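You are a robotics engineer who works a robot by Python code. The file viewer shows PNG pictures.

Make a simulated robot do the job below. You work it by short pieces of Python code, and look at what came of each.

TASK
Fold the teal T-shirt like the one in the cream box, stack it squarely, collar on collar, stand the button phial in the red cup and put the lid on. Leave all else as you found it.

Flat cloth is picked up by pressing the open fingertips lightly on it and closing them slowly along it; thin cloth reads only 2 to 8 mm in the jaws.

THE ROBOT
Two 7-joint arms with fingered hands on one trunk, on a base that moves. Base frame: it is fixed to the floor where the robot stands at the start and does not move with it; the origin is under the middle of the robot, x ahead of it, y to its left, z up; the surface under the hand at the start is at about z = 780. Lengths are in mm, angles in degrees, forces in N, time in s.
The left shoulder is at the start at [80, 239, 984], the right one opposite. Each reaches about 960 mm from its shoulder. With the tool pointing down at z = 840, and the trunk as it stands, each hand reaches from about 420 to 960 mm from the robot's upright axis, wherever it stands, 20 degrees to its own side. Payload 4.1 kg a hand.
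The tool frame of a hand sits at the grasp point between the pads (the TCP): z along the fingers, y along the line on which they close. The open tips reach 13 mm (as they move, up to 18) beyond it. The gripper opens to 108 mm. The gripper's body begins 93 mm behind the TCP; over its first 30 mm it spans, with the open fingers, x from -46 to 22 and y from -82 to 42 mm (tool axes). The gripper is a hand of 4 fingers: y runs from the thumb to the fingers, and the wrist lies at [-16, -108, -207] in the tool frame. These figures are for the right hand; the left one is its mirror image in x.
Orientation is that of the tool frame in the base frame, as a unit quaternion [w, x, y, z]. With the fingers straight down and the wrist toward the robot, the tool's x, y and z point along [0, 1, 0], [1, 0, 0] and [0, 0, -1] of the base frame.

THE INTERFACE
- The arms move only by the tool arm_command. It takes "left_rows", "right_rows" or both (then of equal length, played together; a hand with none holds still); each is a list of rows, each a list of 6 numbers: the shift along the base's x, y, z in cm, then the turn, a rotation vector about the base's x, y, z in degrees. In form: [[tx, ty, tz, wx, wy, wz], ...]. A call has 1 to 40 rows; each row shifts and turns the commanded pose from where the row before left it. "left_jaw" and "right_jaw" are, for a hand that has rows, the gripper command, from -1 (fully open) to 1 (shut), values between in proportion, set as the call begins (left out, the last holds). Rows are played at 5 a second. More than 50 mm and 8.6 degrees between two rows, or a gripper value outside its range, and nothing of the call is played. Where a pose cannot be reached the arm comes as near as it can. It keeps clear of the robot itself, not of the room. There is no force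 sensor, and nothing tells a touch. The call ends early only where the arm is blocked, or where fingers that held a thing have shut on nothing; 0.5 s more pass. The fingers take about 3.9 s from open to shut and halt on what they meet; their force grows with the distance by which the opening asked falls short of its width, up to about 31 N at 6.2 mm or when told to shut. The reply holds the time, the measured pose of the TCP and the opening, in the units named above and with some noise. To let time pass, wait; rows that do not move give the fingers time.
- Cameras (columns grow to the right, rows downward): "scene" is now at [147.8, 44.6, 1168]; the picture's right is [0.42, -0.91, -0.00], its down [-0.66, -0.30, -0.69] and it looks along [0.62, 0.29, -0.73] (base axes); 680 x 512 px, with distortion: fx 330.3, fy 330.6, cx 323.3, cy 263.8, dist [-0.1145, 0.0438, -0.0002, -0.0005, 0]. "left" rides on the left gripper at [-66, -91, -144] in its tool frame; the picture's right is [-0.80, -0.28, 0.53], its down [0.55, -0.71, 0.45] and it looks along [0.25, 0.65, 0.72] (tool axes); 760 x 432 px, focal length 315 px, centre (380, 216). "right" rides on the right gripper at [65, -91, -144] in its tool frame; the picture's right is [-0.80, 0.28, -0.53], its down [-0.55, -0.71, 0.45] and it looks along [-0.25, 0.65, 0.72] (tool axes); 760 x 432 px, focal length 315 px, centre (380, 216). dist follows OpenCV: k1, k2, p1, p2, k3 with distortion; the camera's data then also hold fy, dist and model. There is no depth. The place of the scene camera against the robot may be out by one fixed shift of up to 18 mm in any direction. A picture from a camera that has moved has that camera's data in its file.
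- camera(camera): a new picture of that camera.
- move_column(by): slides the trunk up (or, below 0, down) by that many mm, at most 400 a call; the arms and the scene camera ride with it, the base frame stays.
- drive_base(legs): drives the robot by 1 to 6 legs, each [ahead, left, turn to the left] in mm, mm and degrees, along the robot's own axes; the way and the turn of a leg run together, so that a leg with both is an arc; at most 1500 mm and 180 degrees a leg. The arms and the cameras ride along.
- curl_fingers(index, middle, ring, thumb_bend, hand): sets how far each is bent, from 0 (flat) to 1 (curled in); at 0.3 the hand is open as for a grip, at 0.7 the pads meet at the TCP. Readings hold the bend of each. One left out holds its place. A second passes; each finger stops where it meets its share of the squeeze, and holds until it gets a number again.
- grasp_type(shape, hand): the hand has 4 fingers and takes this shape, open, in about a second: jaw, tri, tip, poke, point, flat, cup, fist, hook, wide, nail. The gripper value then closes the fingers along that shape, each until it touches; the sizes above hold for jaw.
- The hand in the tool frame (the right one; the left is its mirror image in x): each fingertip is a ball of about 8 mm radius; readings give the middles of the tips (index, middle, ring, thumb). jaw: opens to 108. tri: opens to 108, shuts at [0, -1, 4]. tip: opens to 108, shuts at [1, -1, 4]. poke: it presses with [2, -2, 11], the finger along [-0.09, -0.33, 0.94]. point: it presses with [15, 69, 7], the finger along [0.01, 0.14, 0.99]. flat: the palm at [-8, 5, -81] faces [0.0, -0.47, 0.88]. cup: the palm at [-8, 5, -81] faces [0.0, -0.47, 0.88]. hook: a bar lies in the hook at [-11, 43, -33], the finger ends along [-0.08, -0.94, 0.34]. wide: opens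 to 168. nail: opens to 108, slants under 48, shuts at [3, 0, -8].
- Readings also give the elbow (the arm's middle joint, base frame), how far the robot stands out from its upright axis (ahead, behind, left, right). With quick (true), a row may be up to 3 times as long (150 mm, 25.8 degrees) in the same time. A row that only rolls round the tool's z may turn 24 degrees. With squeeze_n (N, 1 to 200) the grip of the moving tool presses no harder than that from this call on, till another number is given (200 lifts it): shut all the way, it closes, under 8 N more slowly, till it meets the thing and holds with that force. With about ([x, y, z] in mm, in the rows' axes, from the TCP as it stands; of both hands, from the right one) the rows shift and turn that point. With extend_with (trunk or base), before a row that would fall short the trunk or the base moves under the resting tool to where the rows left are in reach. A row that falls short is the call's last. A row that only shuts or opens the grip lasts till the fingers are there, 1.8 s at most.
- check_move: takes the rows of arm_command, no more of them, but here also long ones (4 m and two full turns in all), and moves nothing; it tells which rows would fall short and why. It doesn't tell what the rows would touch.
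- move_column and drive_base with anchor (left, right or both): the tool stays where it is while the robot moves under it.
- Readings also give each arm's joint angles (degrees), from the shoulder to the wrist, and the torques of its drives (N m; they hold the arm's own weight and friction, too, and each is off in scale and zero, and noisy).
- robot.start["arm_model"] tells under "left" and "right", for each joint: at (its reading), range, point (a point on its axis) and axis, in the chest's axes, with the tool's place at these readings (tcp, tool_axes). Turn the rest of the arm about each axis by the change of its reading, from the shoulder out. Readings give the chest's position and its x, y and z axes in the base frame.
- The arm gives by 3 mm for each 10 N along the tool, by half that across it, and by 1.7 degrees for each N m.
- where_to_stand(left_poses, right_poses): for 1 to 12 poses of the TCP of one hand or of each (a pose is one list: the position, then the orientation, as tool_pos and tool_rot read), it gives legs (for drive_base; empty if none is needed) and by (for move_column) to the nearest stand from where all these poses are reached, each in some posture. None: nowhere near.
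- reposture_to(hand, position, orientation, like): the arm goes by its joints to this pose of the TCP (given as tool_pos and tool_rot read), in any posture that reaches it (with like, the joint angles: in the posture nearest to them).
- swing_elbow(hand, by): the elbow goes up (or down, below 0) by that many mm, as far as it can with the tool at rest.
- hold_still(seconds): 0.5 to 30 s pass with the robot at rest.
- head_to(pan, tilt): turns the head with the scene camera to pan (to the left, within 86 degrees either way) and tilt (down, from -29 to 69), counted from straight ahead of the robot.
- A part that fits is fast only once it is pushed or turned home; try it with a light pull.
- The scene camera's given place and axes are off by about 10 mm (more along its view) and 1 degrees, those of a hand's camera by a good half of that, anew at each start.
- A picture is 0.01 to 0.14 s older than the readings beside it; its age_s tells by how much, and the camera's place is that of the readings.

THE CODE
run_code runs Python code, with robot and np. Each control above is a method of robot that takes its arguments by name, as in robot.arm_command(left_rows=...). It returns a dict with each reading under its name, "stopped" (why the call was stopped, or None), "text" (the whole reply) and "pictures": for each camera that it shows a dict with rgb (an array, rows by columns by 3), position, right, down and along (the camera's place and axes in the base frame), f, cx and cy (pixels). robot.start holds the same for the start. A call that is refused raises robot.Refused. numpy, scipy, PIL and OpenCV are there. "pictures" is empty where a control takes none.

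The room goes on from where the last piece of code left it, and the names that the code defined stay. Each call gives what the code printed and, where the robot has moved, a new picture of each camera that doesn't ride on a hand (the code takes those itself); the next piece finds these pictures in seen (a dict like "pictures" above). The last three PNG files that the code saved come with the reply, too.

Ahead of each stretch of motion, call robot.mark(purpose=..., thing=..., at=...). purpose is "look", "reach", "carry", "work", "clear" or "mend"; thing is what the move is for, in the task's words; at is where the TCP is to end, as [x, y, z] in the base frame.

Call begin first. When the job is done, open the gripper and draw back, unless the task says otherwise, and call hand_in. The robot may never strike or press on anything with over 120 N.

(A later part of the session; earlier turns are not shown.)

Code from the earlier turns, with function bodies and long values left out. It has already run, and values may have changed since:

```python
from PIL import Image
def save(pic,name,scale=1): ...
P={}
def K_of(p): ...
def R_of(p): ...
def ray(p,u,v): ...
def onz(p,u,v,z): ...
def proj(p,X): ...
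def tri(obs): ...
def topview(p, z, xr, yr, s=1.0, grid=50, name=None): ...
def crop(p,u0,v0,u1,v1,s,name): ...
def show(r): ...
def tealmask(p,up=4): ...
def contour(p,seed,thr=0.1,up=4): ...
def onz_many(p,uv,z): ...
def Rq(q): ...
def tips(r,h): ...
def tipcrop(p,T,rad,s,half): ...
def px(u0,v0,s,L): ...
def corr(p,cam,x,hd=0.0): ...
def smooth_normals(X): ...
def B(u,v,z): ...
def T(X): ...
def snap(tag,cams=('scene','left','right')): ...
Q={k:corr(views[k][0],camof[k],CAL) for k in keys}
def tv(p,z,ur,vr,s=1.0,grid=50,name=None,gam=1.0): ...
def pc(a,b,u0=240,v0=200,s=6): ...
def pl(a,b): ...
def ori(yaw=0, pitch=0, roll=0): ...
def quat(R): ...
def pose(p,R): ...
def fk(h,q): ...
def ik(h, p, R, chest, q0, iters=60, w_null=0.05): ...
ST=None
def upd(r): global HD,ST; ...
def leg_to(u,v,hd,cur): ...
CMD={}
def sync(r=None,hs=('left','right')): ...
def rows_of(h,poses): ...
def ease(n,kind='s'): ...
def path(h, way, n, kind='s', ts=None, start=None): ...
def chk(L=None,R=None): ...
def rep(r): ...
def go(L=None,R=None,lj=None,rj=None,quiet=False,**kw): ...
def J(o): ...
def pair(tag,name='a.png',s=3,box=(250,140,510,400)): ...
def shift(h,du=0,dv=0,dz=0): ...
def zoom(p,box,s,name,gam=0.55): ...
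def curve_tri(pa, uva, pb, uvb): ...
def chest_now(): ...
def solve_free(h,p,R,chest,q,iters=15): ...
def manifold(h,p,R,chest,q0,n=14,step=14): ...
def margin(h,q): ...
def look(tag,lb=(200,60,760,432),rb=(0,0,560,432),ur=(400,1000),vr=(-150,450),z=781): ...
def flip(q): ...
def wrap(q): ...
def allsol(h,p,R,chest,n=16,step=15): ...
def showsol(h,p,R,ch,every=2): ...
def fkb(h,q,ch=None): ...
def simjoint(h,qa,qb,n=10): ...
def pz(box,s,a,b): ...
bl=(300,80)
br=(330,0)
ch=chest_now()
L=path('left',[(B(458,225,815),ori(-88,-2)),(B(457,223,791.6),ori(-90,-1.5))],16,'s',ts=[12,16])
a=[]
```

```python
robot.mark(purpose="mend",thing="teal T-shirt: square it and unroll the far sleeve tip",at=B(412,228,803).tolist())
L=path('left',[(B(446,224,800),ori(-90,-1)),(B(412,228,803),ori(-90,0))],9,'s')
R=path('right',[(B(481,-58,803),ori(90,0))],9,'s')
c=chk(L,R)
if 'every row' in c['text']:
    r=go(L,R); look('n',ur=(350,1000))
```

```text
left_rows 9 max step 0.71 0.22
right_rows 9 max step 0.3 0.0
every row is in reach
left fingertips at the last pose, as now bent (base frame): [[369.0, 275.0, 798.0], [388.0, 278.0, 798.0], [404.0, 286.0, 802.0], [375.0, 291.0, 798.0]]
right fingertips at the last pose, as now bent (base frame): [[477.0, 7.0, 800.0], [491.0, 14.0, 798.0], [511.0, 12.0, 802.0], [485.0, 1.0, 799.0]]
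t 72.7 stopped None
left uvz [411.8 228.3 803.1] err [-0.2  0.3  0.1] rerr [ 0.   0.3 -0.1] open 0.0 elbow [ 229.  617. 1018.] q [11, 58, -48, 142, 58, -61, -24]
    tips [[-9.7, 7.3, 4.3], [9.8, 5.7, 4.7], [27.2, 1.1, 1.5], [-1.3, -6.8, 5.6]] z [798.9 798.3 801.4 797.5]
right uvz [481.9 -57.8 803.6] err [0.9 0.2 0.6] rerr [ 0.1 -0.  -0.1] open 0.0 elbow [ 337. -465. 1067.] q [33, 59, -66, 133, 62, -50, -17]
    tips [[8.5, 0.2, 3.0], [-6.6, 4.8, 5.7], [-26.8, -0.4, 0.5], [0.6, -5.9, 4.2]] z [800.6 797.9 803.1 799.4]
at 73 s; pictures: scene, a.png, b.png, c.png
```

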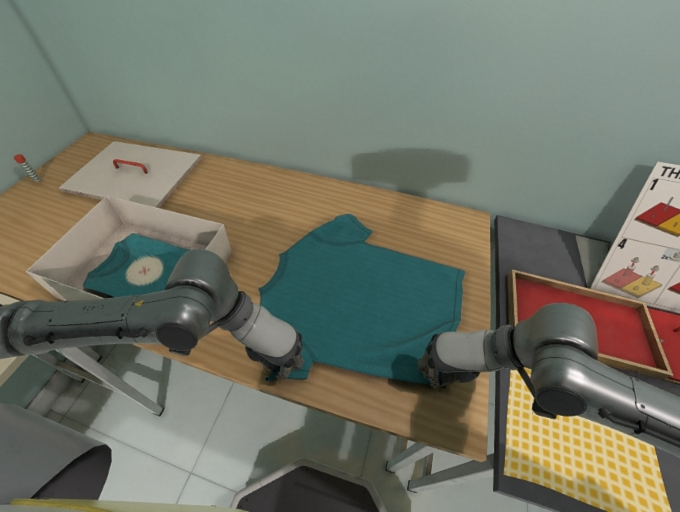

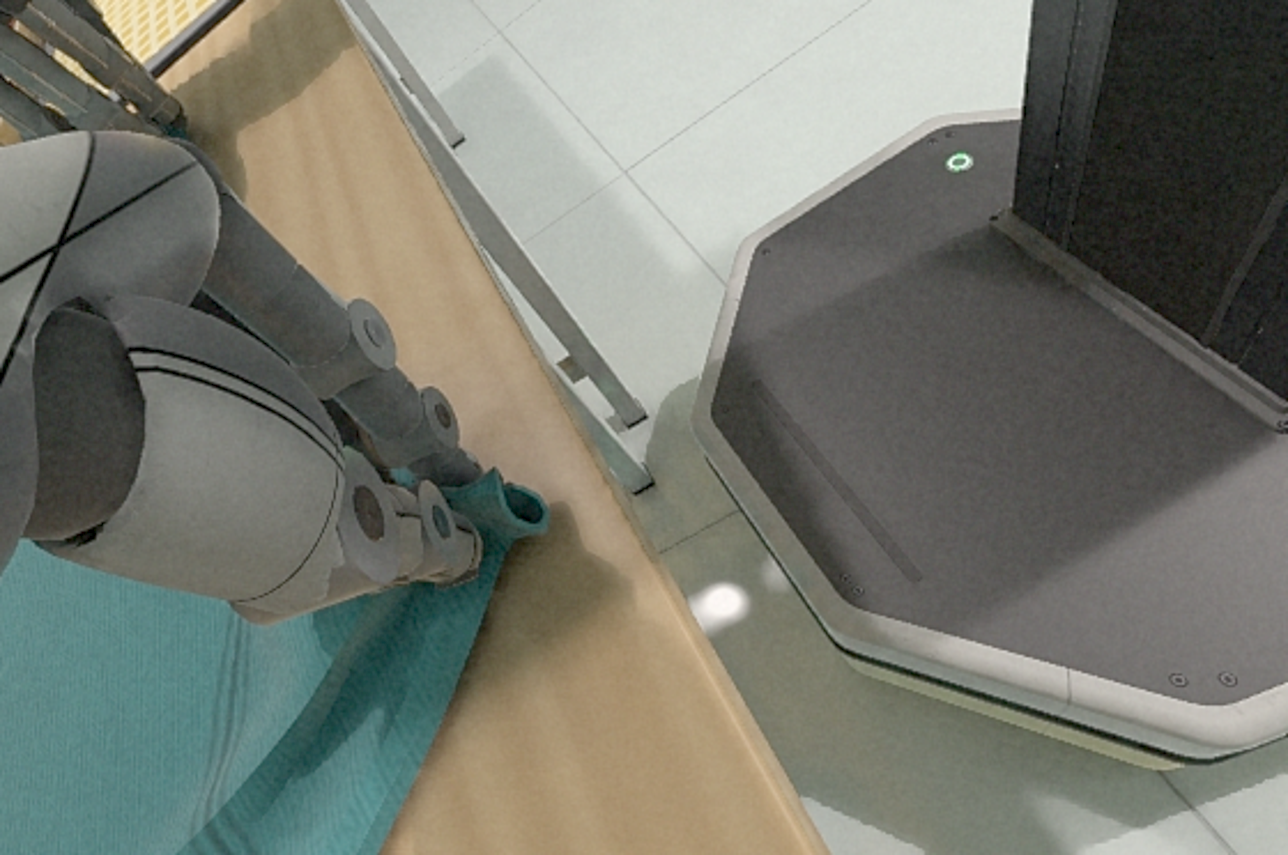

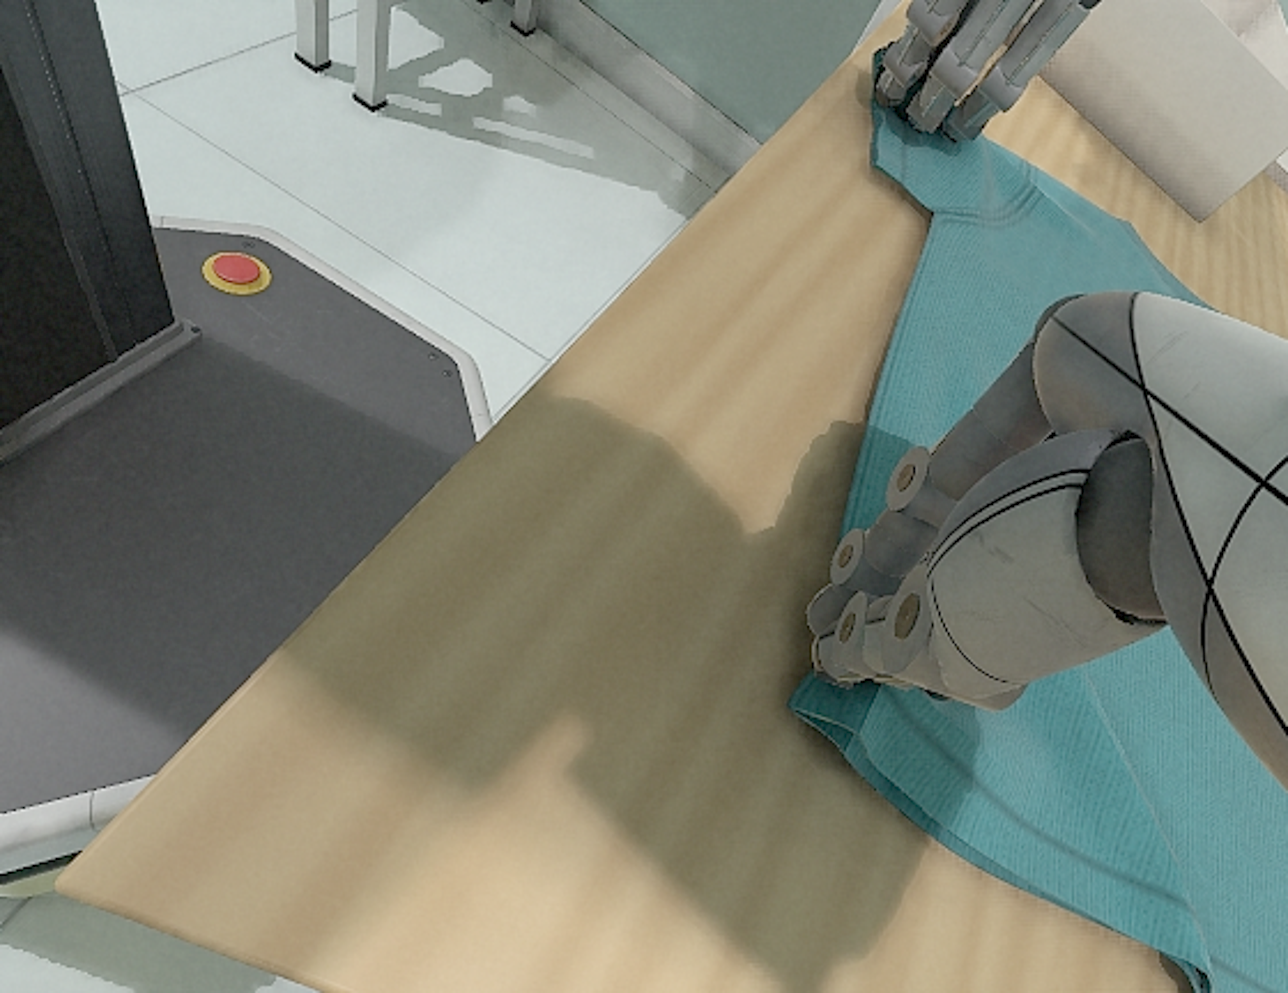

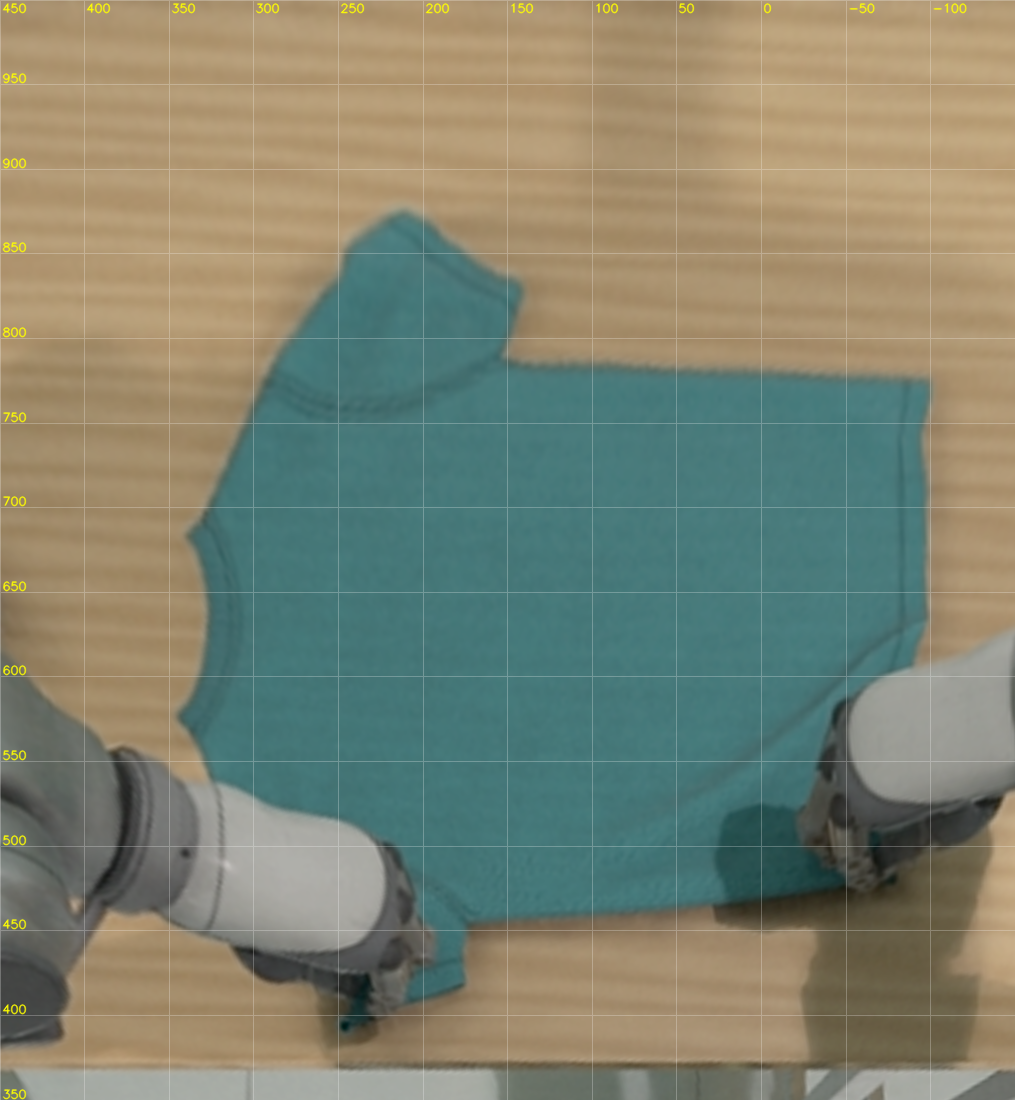

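```python
robot.mark(purpose="work",thing="teal T-shirt: fold near side in",at=B(635,221,808).tolist())
L=path('left',[(B(413,228,812),ori(-90,0,0)),(B(435,227,852),ori(-90,0,0)),(B(482,225,890),ori(-90,0,-3)),(B(535,223,900),ori(-90,0,-10)),(B(595,221,872),ori(-90,0,-22)),(B(627,220,820),ori(-90,0,-32))],22,'s',ts=[1,2,3,4,5,6])
R=path('right',[(B(457,-60,803),ori(90,0,0)),(B(466,-61,822),ori(90,0,0)),(B(492,-62,843),ori(90,0,3)),(B(523,-63,850),ori(90,0,10)),(B(553,-65,837),ori(90,0,20)),(B(568,-66,815),ori(90,0,28))],22,'s',ts=[1,2,3,4,5,6])
c=chk(L,R)
if 'every row' in c['text']:
    r=go(L,R); look('o',lb=(100,0,660,432),rb=(150,0,710,432),ur=(350,950))
```

```text
left_rows 22 max step 2.45 4.14
right_rows 22 max step 1.35 3.45
every row is in reach
left fingertips at the last pose, as now bent (base frame): [[581.0, 296.0, 821.0], [598.0, 299.0, 811.0], [613.0, 307.0, 805.0], [587.0, 311.0, 817.0]]
right fingertips at the last pose, as now bent (base frame): [[563.0, 11.0, 816.0], [575.0, 18.0, 807.0], [595.0, 15.0, 801.0], [570.0, 5.0, 812.0]]
t 78.2 stopped None
left uvz [626.9 219.9 820.5] err [-0.1 -0.1  0.5] rerr [ 0.1  0.1 -0. ] open 0.0 elbow [ 439.  476. 1031.] q [44, 36, -41, 80, 102, -91, -39]
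    tips [[-9.7, 7.3, 4.3], [9.8, 5.7, 4.7], [27.1, 0.3, -0.1], [-1.3, -6.8, 5.6]] z [822.  811.3 806.2 816.5]
right uvz [567.7 -66.1 815.7] err [-0.3 -0.1  0.7] rerr [-0.1 -0.   0.1] open 0.0 elbow [ 433. -398. 1089.] q [50, 48, -62, 98, 110, -68, -36]
    tips [[8.5, 0.2, 3.0], [-6.7, 6.1, 5.2], [-26.8, -0.4, 0.5], [0.6, -5.9, 4.2]] z [817.  807.9 802.7 812.3]
at 78 s; pictures: scene, a.png, b.png, c.png
```

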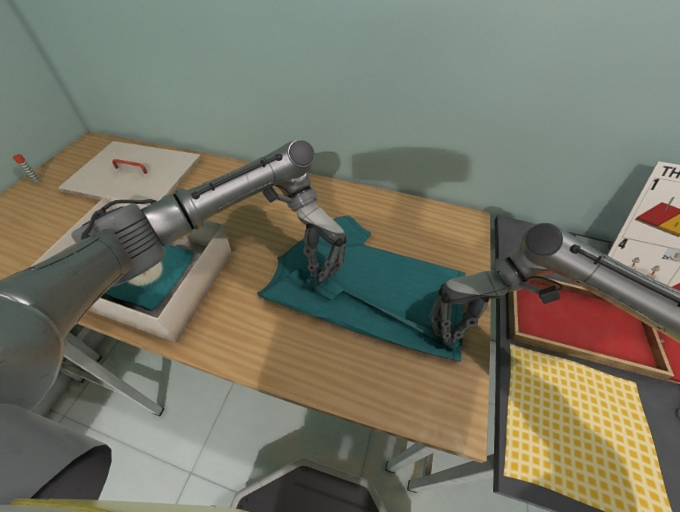

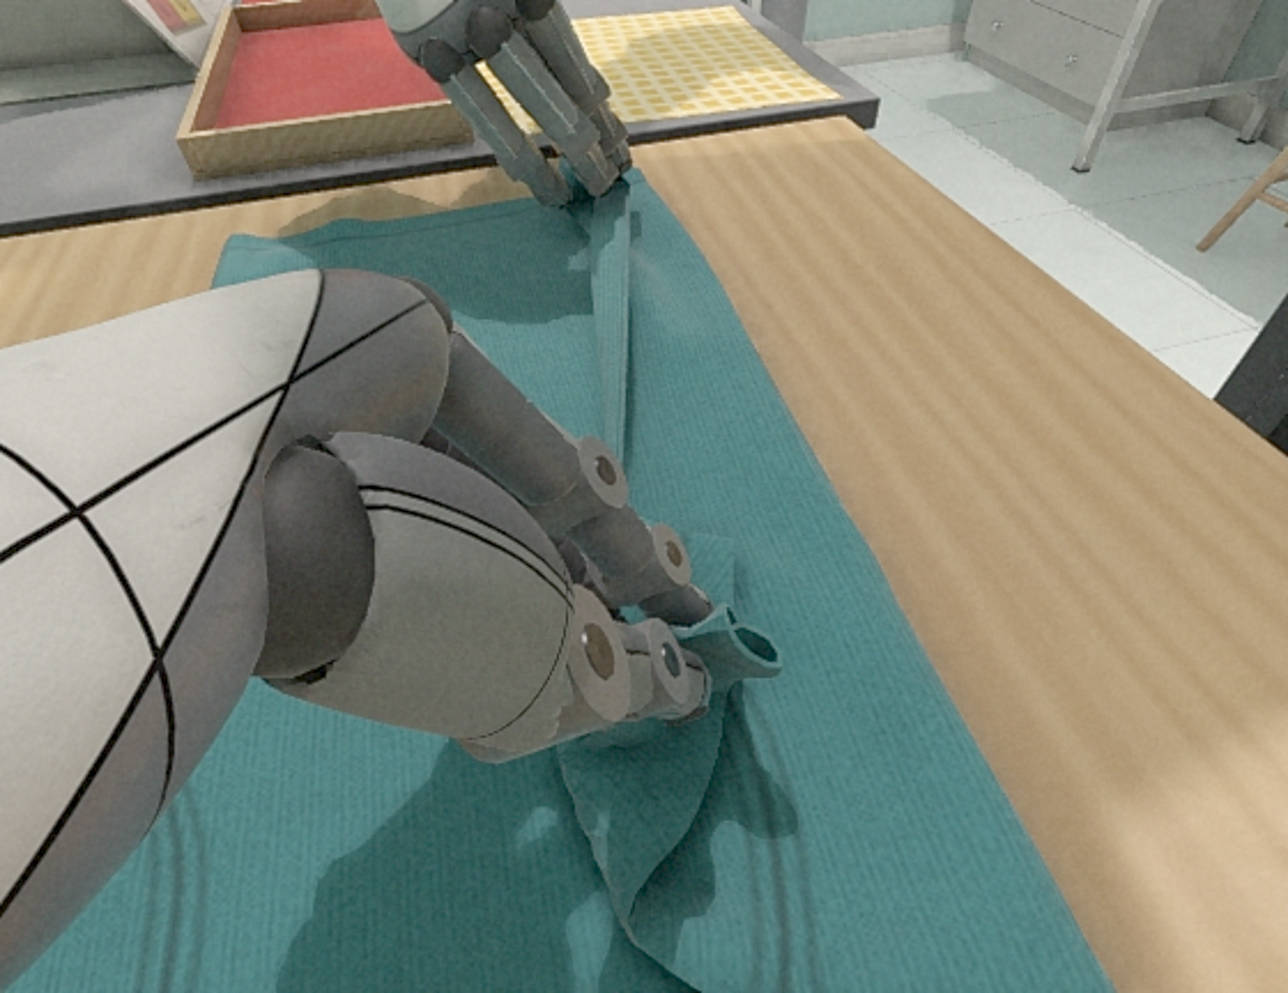

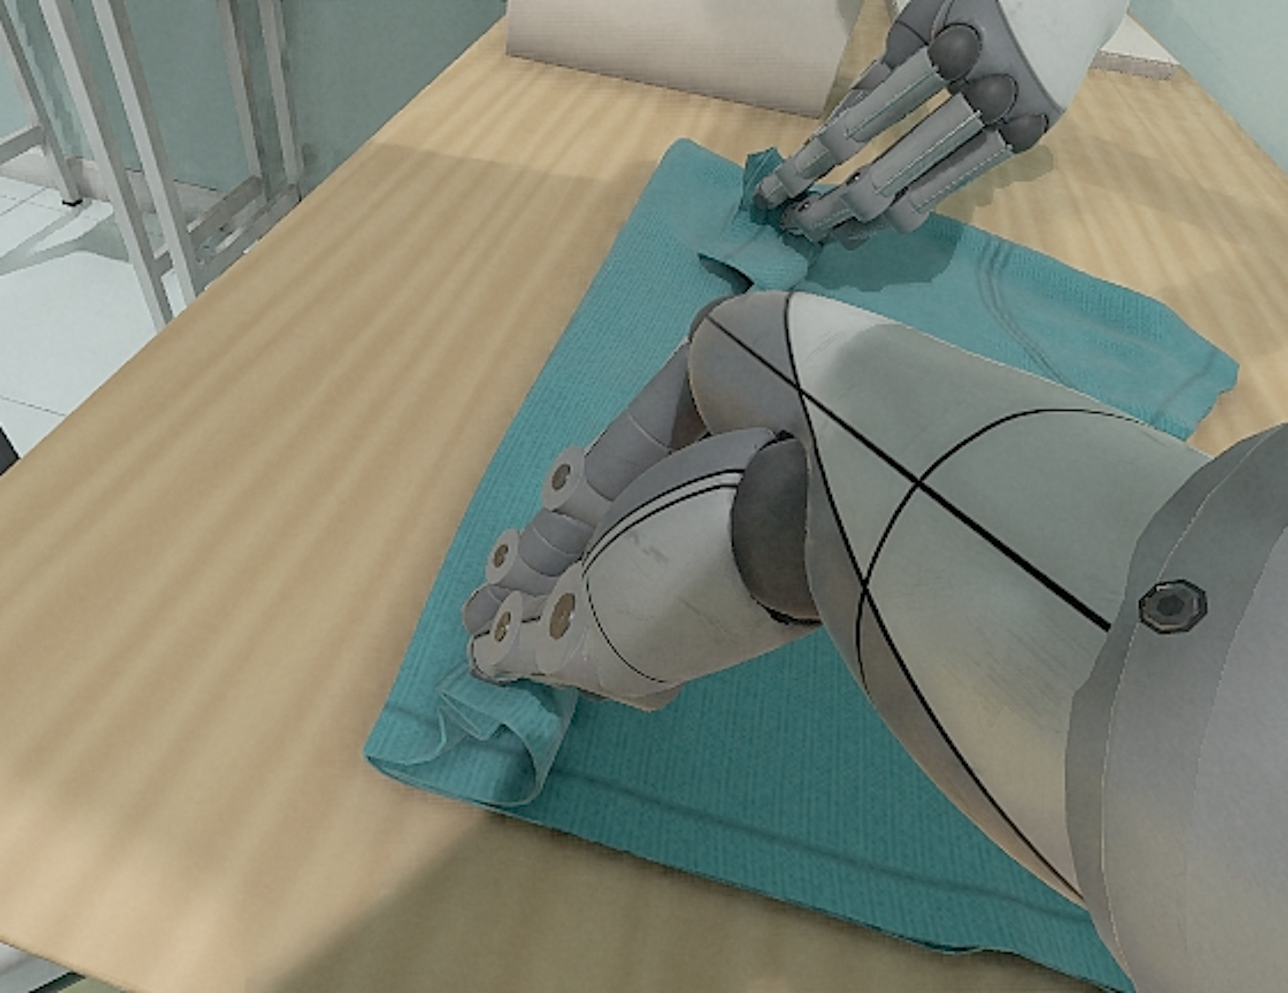

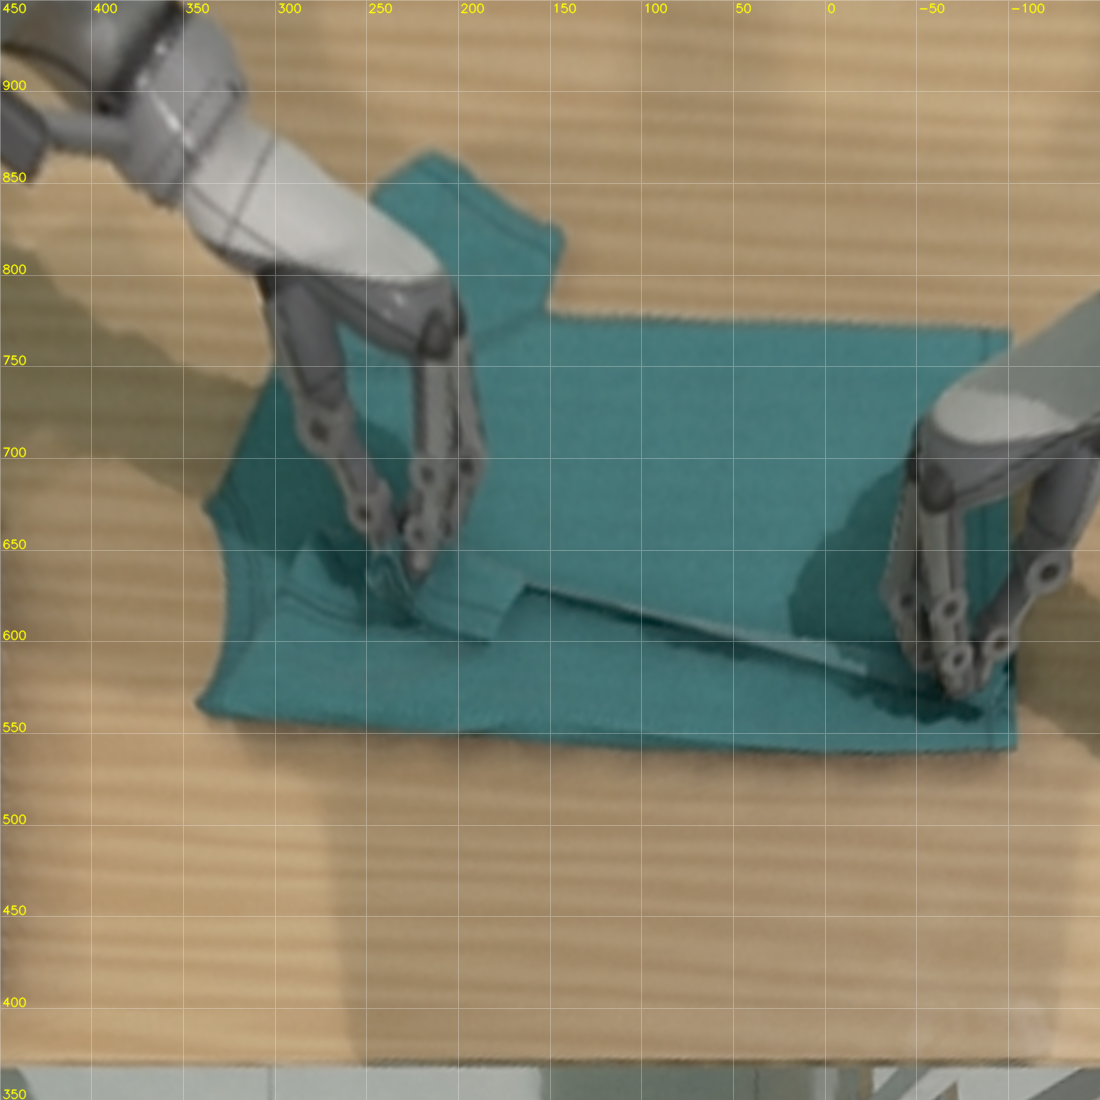

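```python
def arcpt(F,r,c,phi,rho,sg=1):
    # sg=+1: folding toward +u.  returns u,z of the TCP
    ph,rh=np.radians(phi),np.radians(rho); l=r-c-5*max(0,(phi-90)/90)
    return F+sg*(-l*np.cos(ph)-c*np.cos(rh)), 786+l*np.sin(ph)+c*np.sin(rh)+8*max(0,(phi-120)/60)
seq=[(140,32),(100,32),(60,30),(35,25),(60,40),(90,48),(125,52),(155,52),(176,52)]
Lw=[];Rw=[]
for phi,rho in seq:
    u,z=arcpt(525+(20 if phi==140 else 8 if phi==100 else 0),121+(20 if phi==140 else 8 if phi==100 else 0),33,phi,rho); Lw.append((B(u,222 if phi<100 else 220,z),ori(-90,0,-rho)))
    u2,z2=arcpt(515+(20 if phi==140 else 8 if phi==100 else 0),67+(20 if phi==140 else 8 if phi==100 else 0),33,phi,rho); Rw.append((B(u2,-66,z2),ori(90,0,rho)))
    print(phi,rho,round(u),round(z),round(u2),round(z2))
ts=[1,2,3,3.8,4.6,5.4,6.2,7,7.7]
L=path('left',Lw,28,'s',ts=ts);R=path('right',Rw,28,'s',ts=ts)
c=chk(L,R)
```

```text
140 32 598 874 546 839
100 32 522 897 502 844
60 30 452 879 469 832
35 25 423 850 457 819
60 40 456 883 473 837
90 48 503 899 493 845
125 52 554 883 513 839
155 52 581 852 522 830
176 52 588 825 524 822
left_rows 28 max step 2.74 7.2
right_rows 28 max step 1.52 7.2
every row is in reach
left fingertips at the last pose, as now bent (base frame): [[543.0, 291.0, 830.0], [555.0, 293.0, 815.0], [568.0, 301.0, 804.0], [547.0, 305.0, 823.0]]
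right fingertips at the last pose, as now bent (base frame): [[521.0, 5.0, 826.0], [528.0, 12.0, 813.0], [544.0, 8.0, 800.0], [525.0, -2.0, 820.0]]
at 78 s; pictures: scene
```

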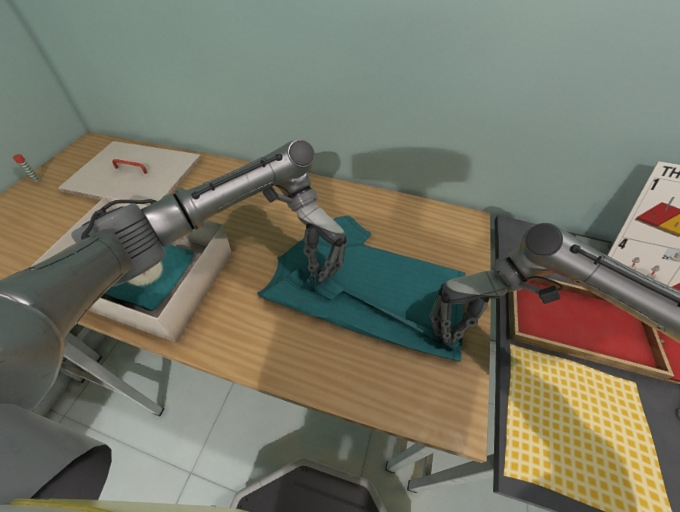

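```python
robot.mark(purpose="mend",thing="teal T-shirt: move the near fold line 25 mm out",at=B(588,220,825).tolist())
r=go(L,R); look('p',lb=(100,0,660,432),rb=(150,0,710,432),ur=(350,950))
```

```text
t 85.0 stopped None
left uvz [588.  220.4 825.5] err [0.3 0.4 0.2] rerr [-0.2 -0.1  0. ] open 0.0 elbow [ 446.  454. 1025.] q [45, 32, -42, 69, 112, -102, -34]
    tips [[-9.7, 7.3, 4.3], [9.8, 5.7, 4.7], [27.1, 0.3, -0.1], [-1.3, -6.8, 5.6]] z [830.5 814.9 804.2 823. ]
right uvz [524.1 -65.9 822. ] err [0.3 0.1 0.5] rerr [ 0.1 -0.1 -0. ] open 0.0 elbow [ 443. -370. 1069.] q [49, 43, -63, 86, 126, -82, -33]
    tips [[7.8, 0.8, 3.7], [-6.7, 6.1, 5.2], [-26.8, -0.4, 0.5], [1.4, -6.1, 3.2]] z [825.9 813.5 800.6 821.1]
at 85 s; pictures: scene, a.png, b.png, c.png
```

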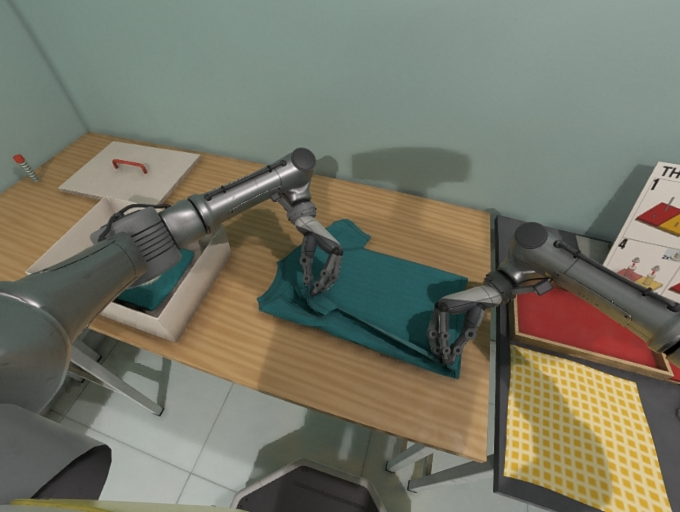

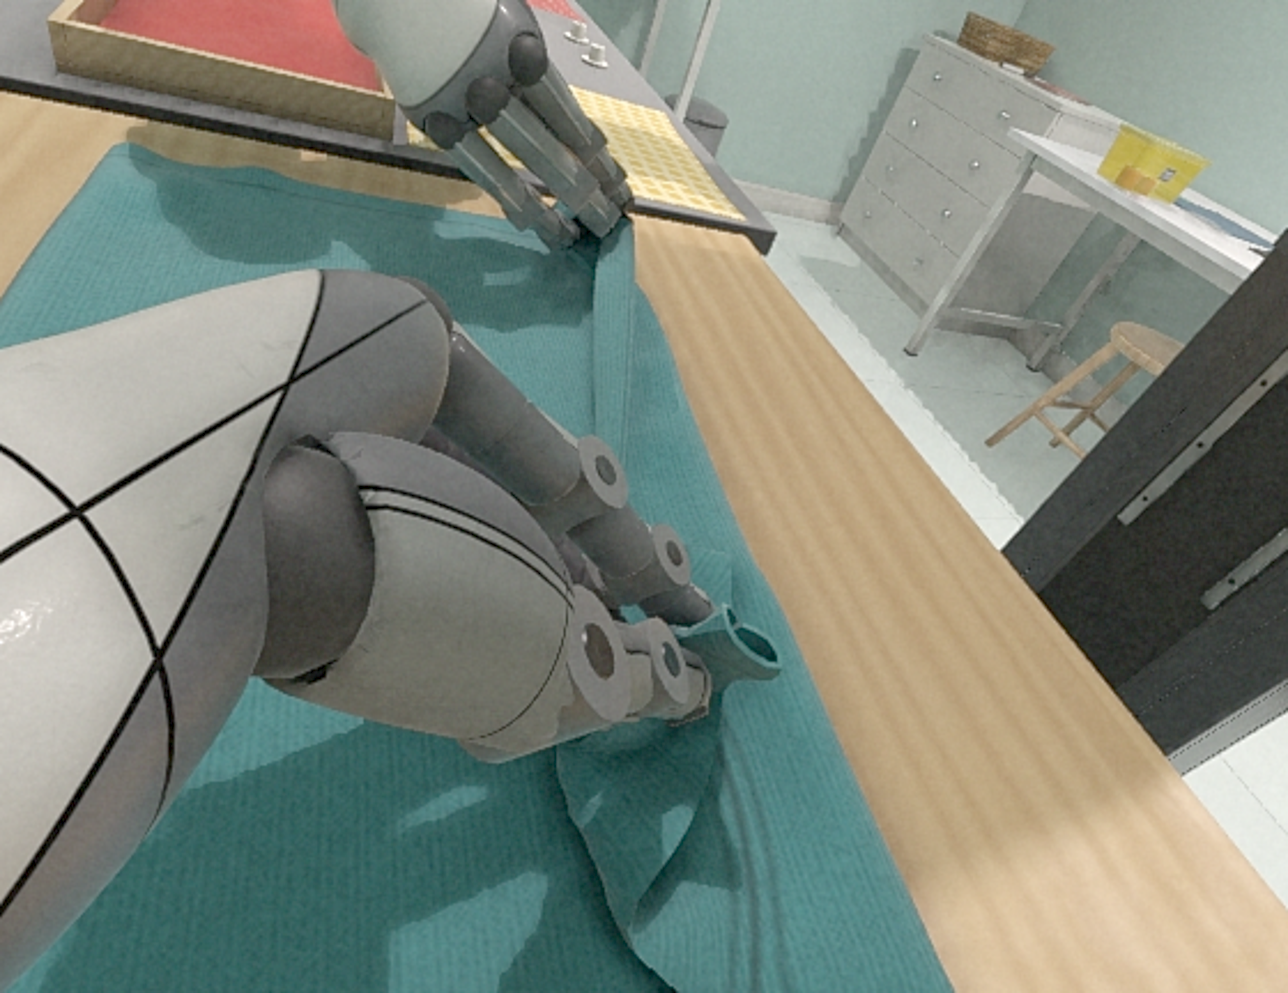

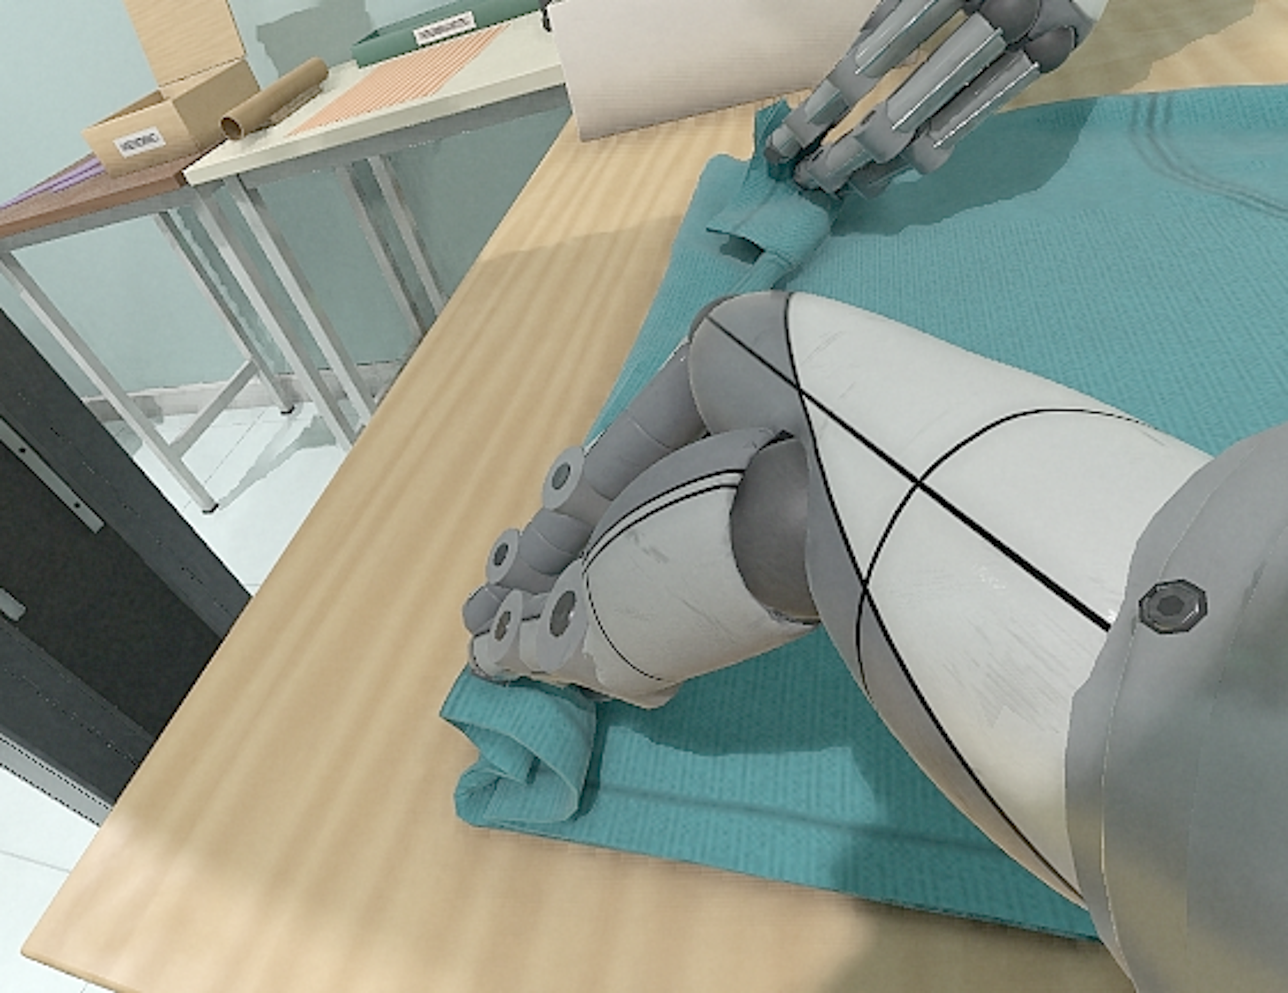

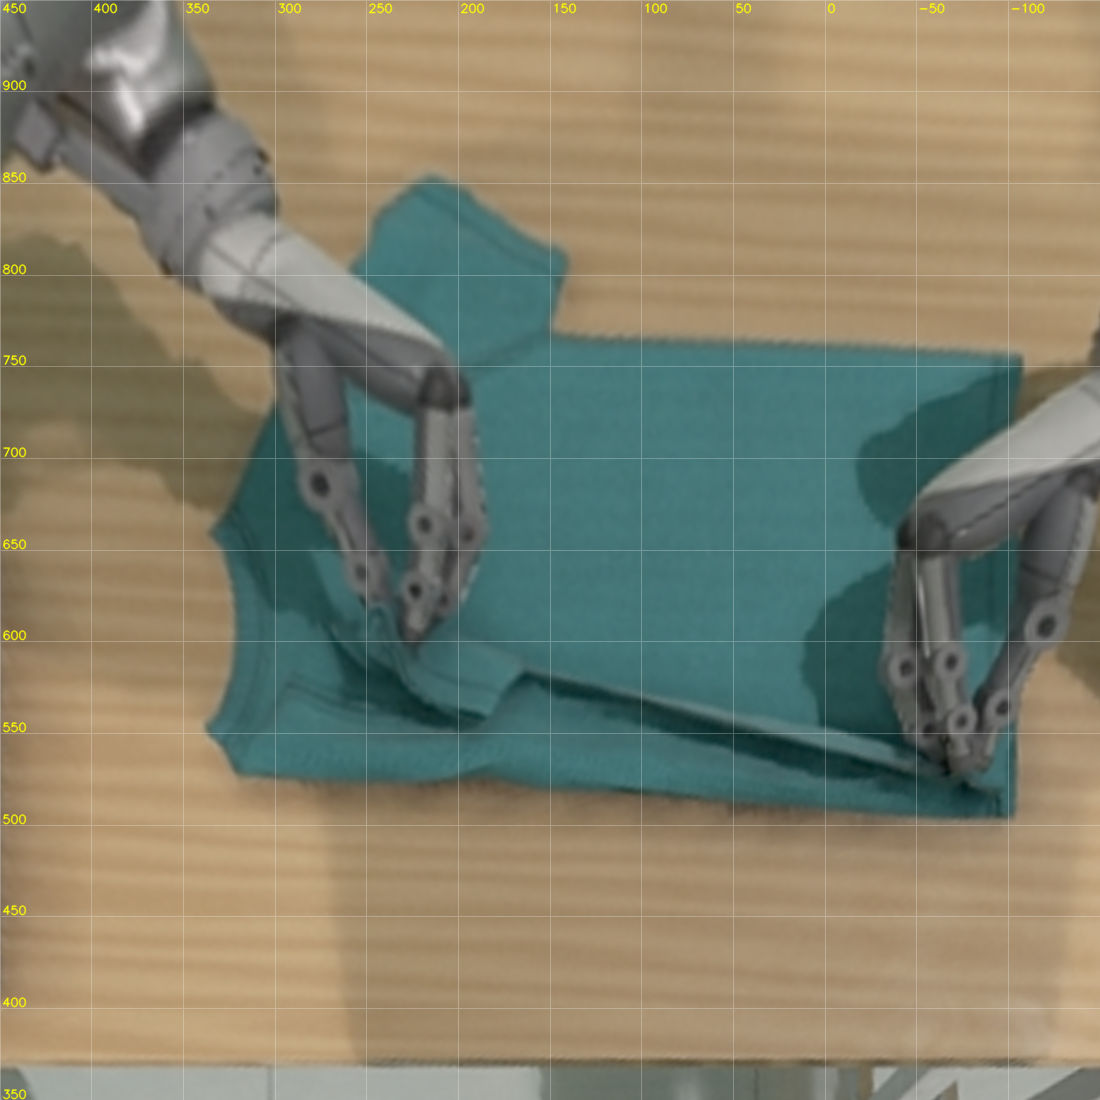

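```python
robot.mark(purpose="clear",thing="teal T-shirt, near hem corner",at=B(560,-66,850).tolist())
R=path('right',[(B(530,-66,824),ori(90,0,52)),(B(562,-66,850),ori(90,0,45))],8,'s',ts=[1,2])
r=go(None,R,None,J(30)); look('q',lb=(100,0,660,432),rb=(150,0,710,432),ur=(350,950))
```

```text
t 87.7 stopped None
left uvz [588.  220.9 825.6] err [0.3 0.9 0.3] rerr [-0.1 -0.1  0.1] open 0.0 elbow [ 446.  454. 1025.] q [45, 32, -42, 69, 112, -102, -34]
    tips [[-9.7, 7.3, 4.3], [9.8, 5.7, 4.7], [27.1, 0.3, -0.1], [-1.3, -6.8, 5.6]] z [830.6 815.  804.4 823.2]
right uvz [562.4 -66.2 850.2] err [ 0.4 -0.2  0.2] rerr [0.1 0.2 0.1] open 30.8 elbow [ 455. -372. 1090.] q [53, 44, -61, 86, 124, -82, -34]
    tips [[8.1, 22.7, 3.4], [-9.7, 22.9, 3.1], [-27.2, 24.0, -0.9], [-0.7, -23.8, 3.4]] z [853.6 841.2 831.6 847.3]
at 88 s; pictures: scene, a.png, b.png, c.png
```

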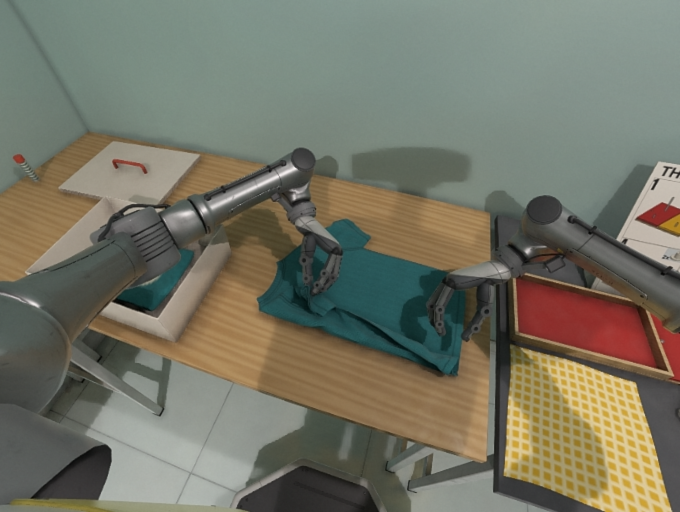

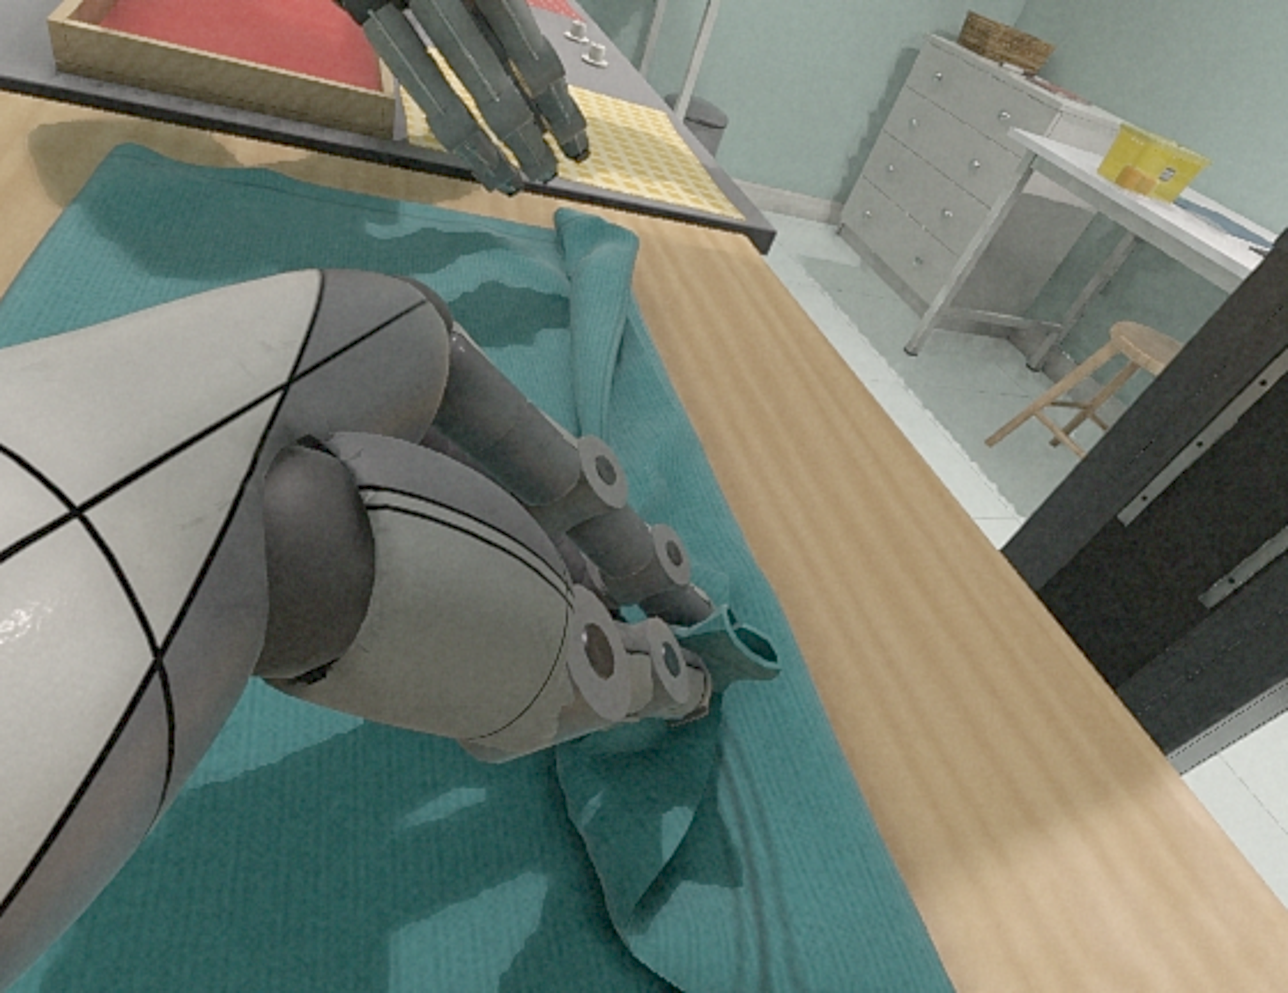

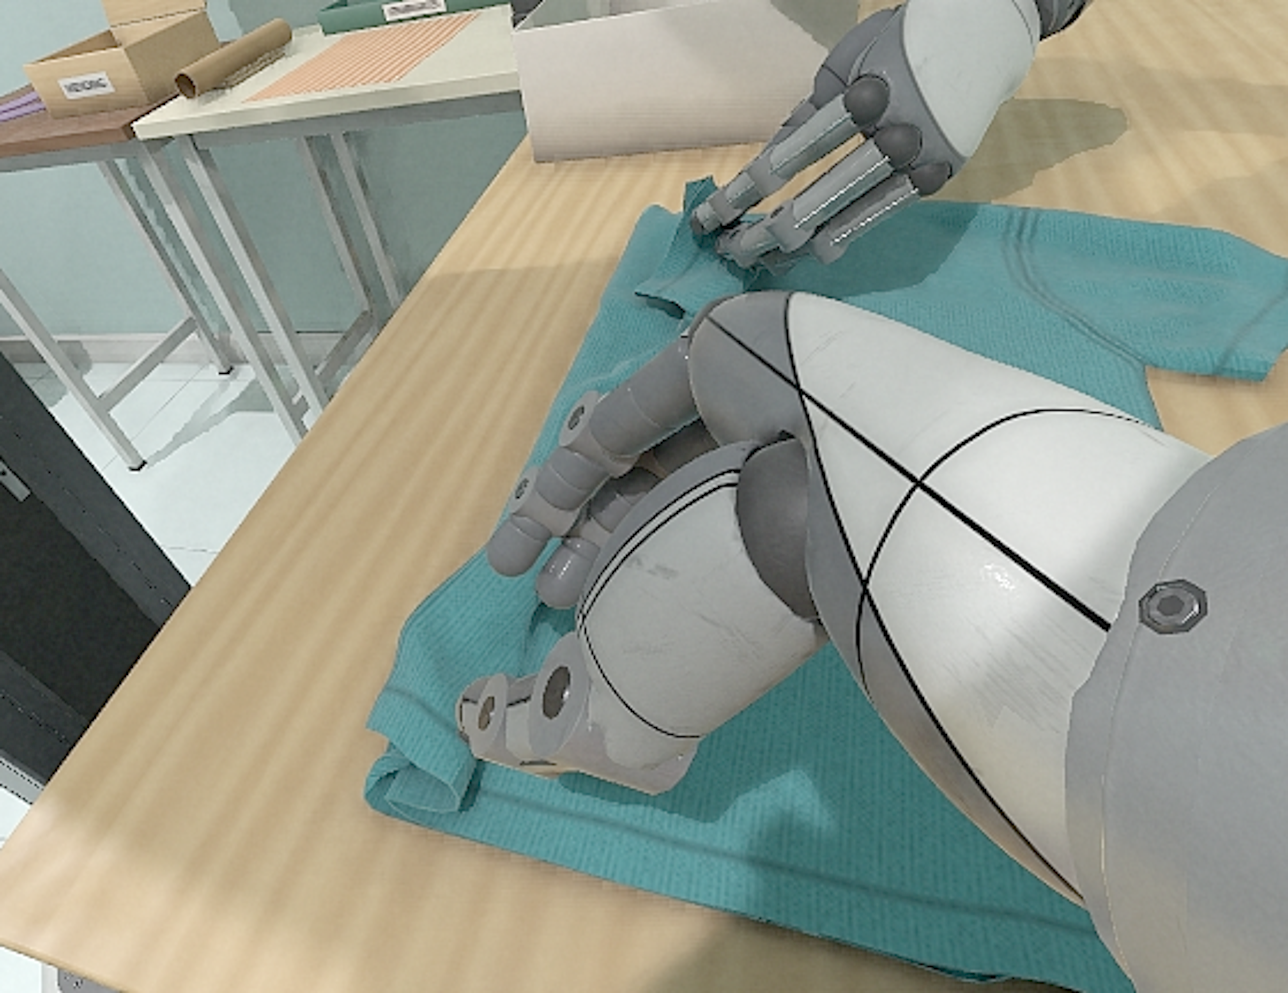

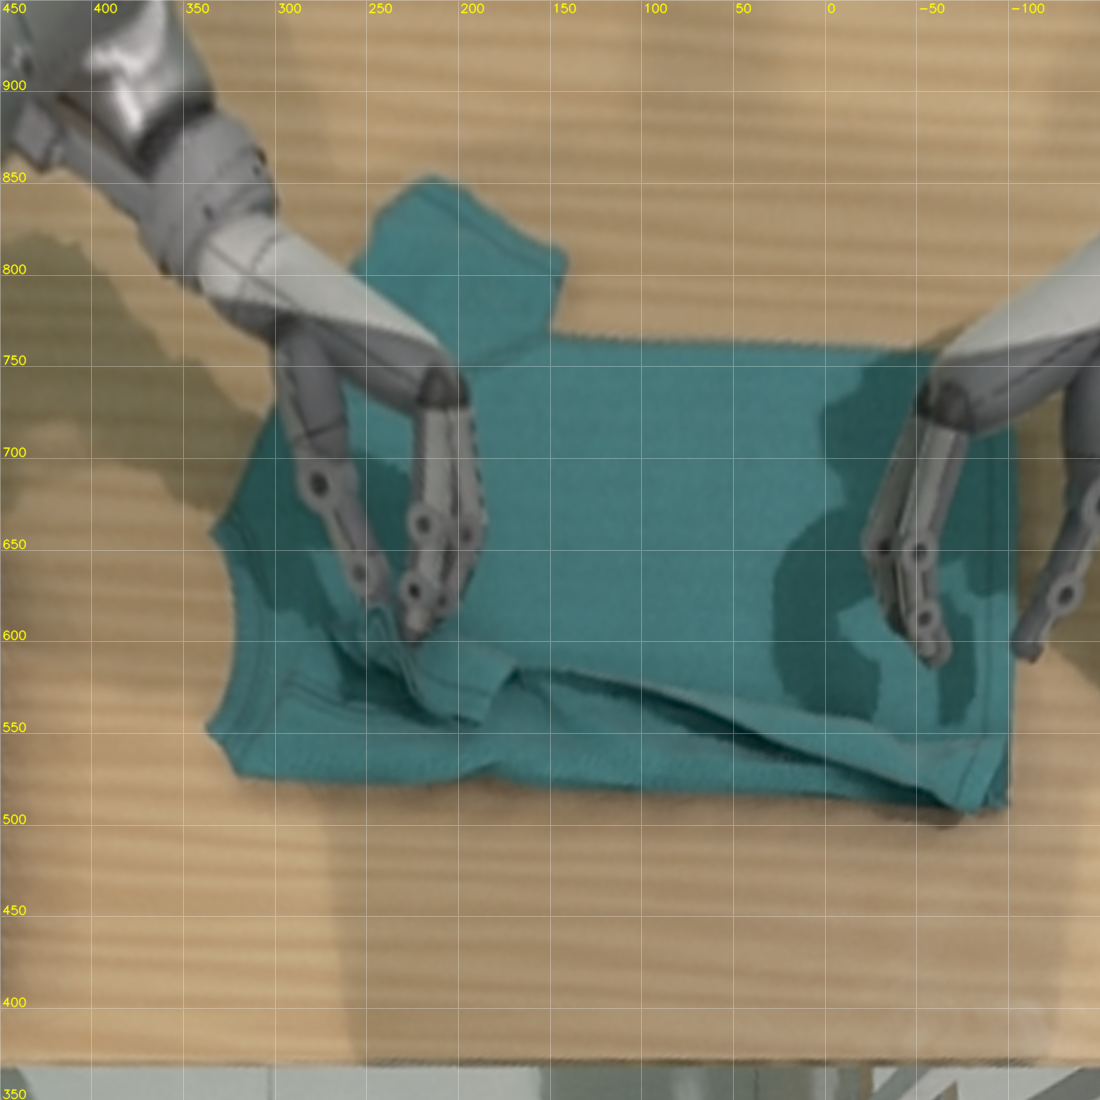

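```python
zoom(Q['q_scene'],(320,290,480,400),8,'a.png',0.6)
zoom(Q['q_right'],(290,230,410,380),8,'b.png',0.6)
zoom(Q['q_left'],(310,70,430,220),8,'c.png',0.6)
for n in ['q_scene','q_left','q_right']: print(n,T(Q[n]['position']))
```

```text
q_scene [ 229.1   89.8 1397.3]
q_left [658.8 306.6 959. ]
q_right [ 626.7 -166.  1004.3]
at 88 s; pictures: a.png, b.png, c.png
```

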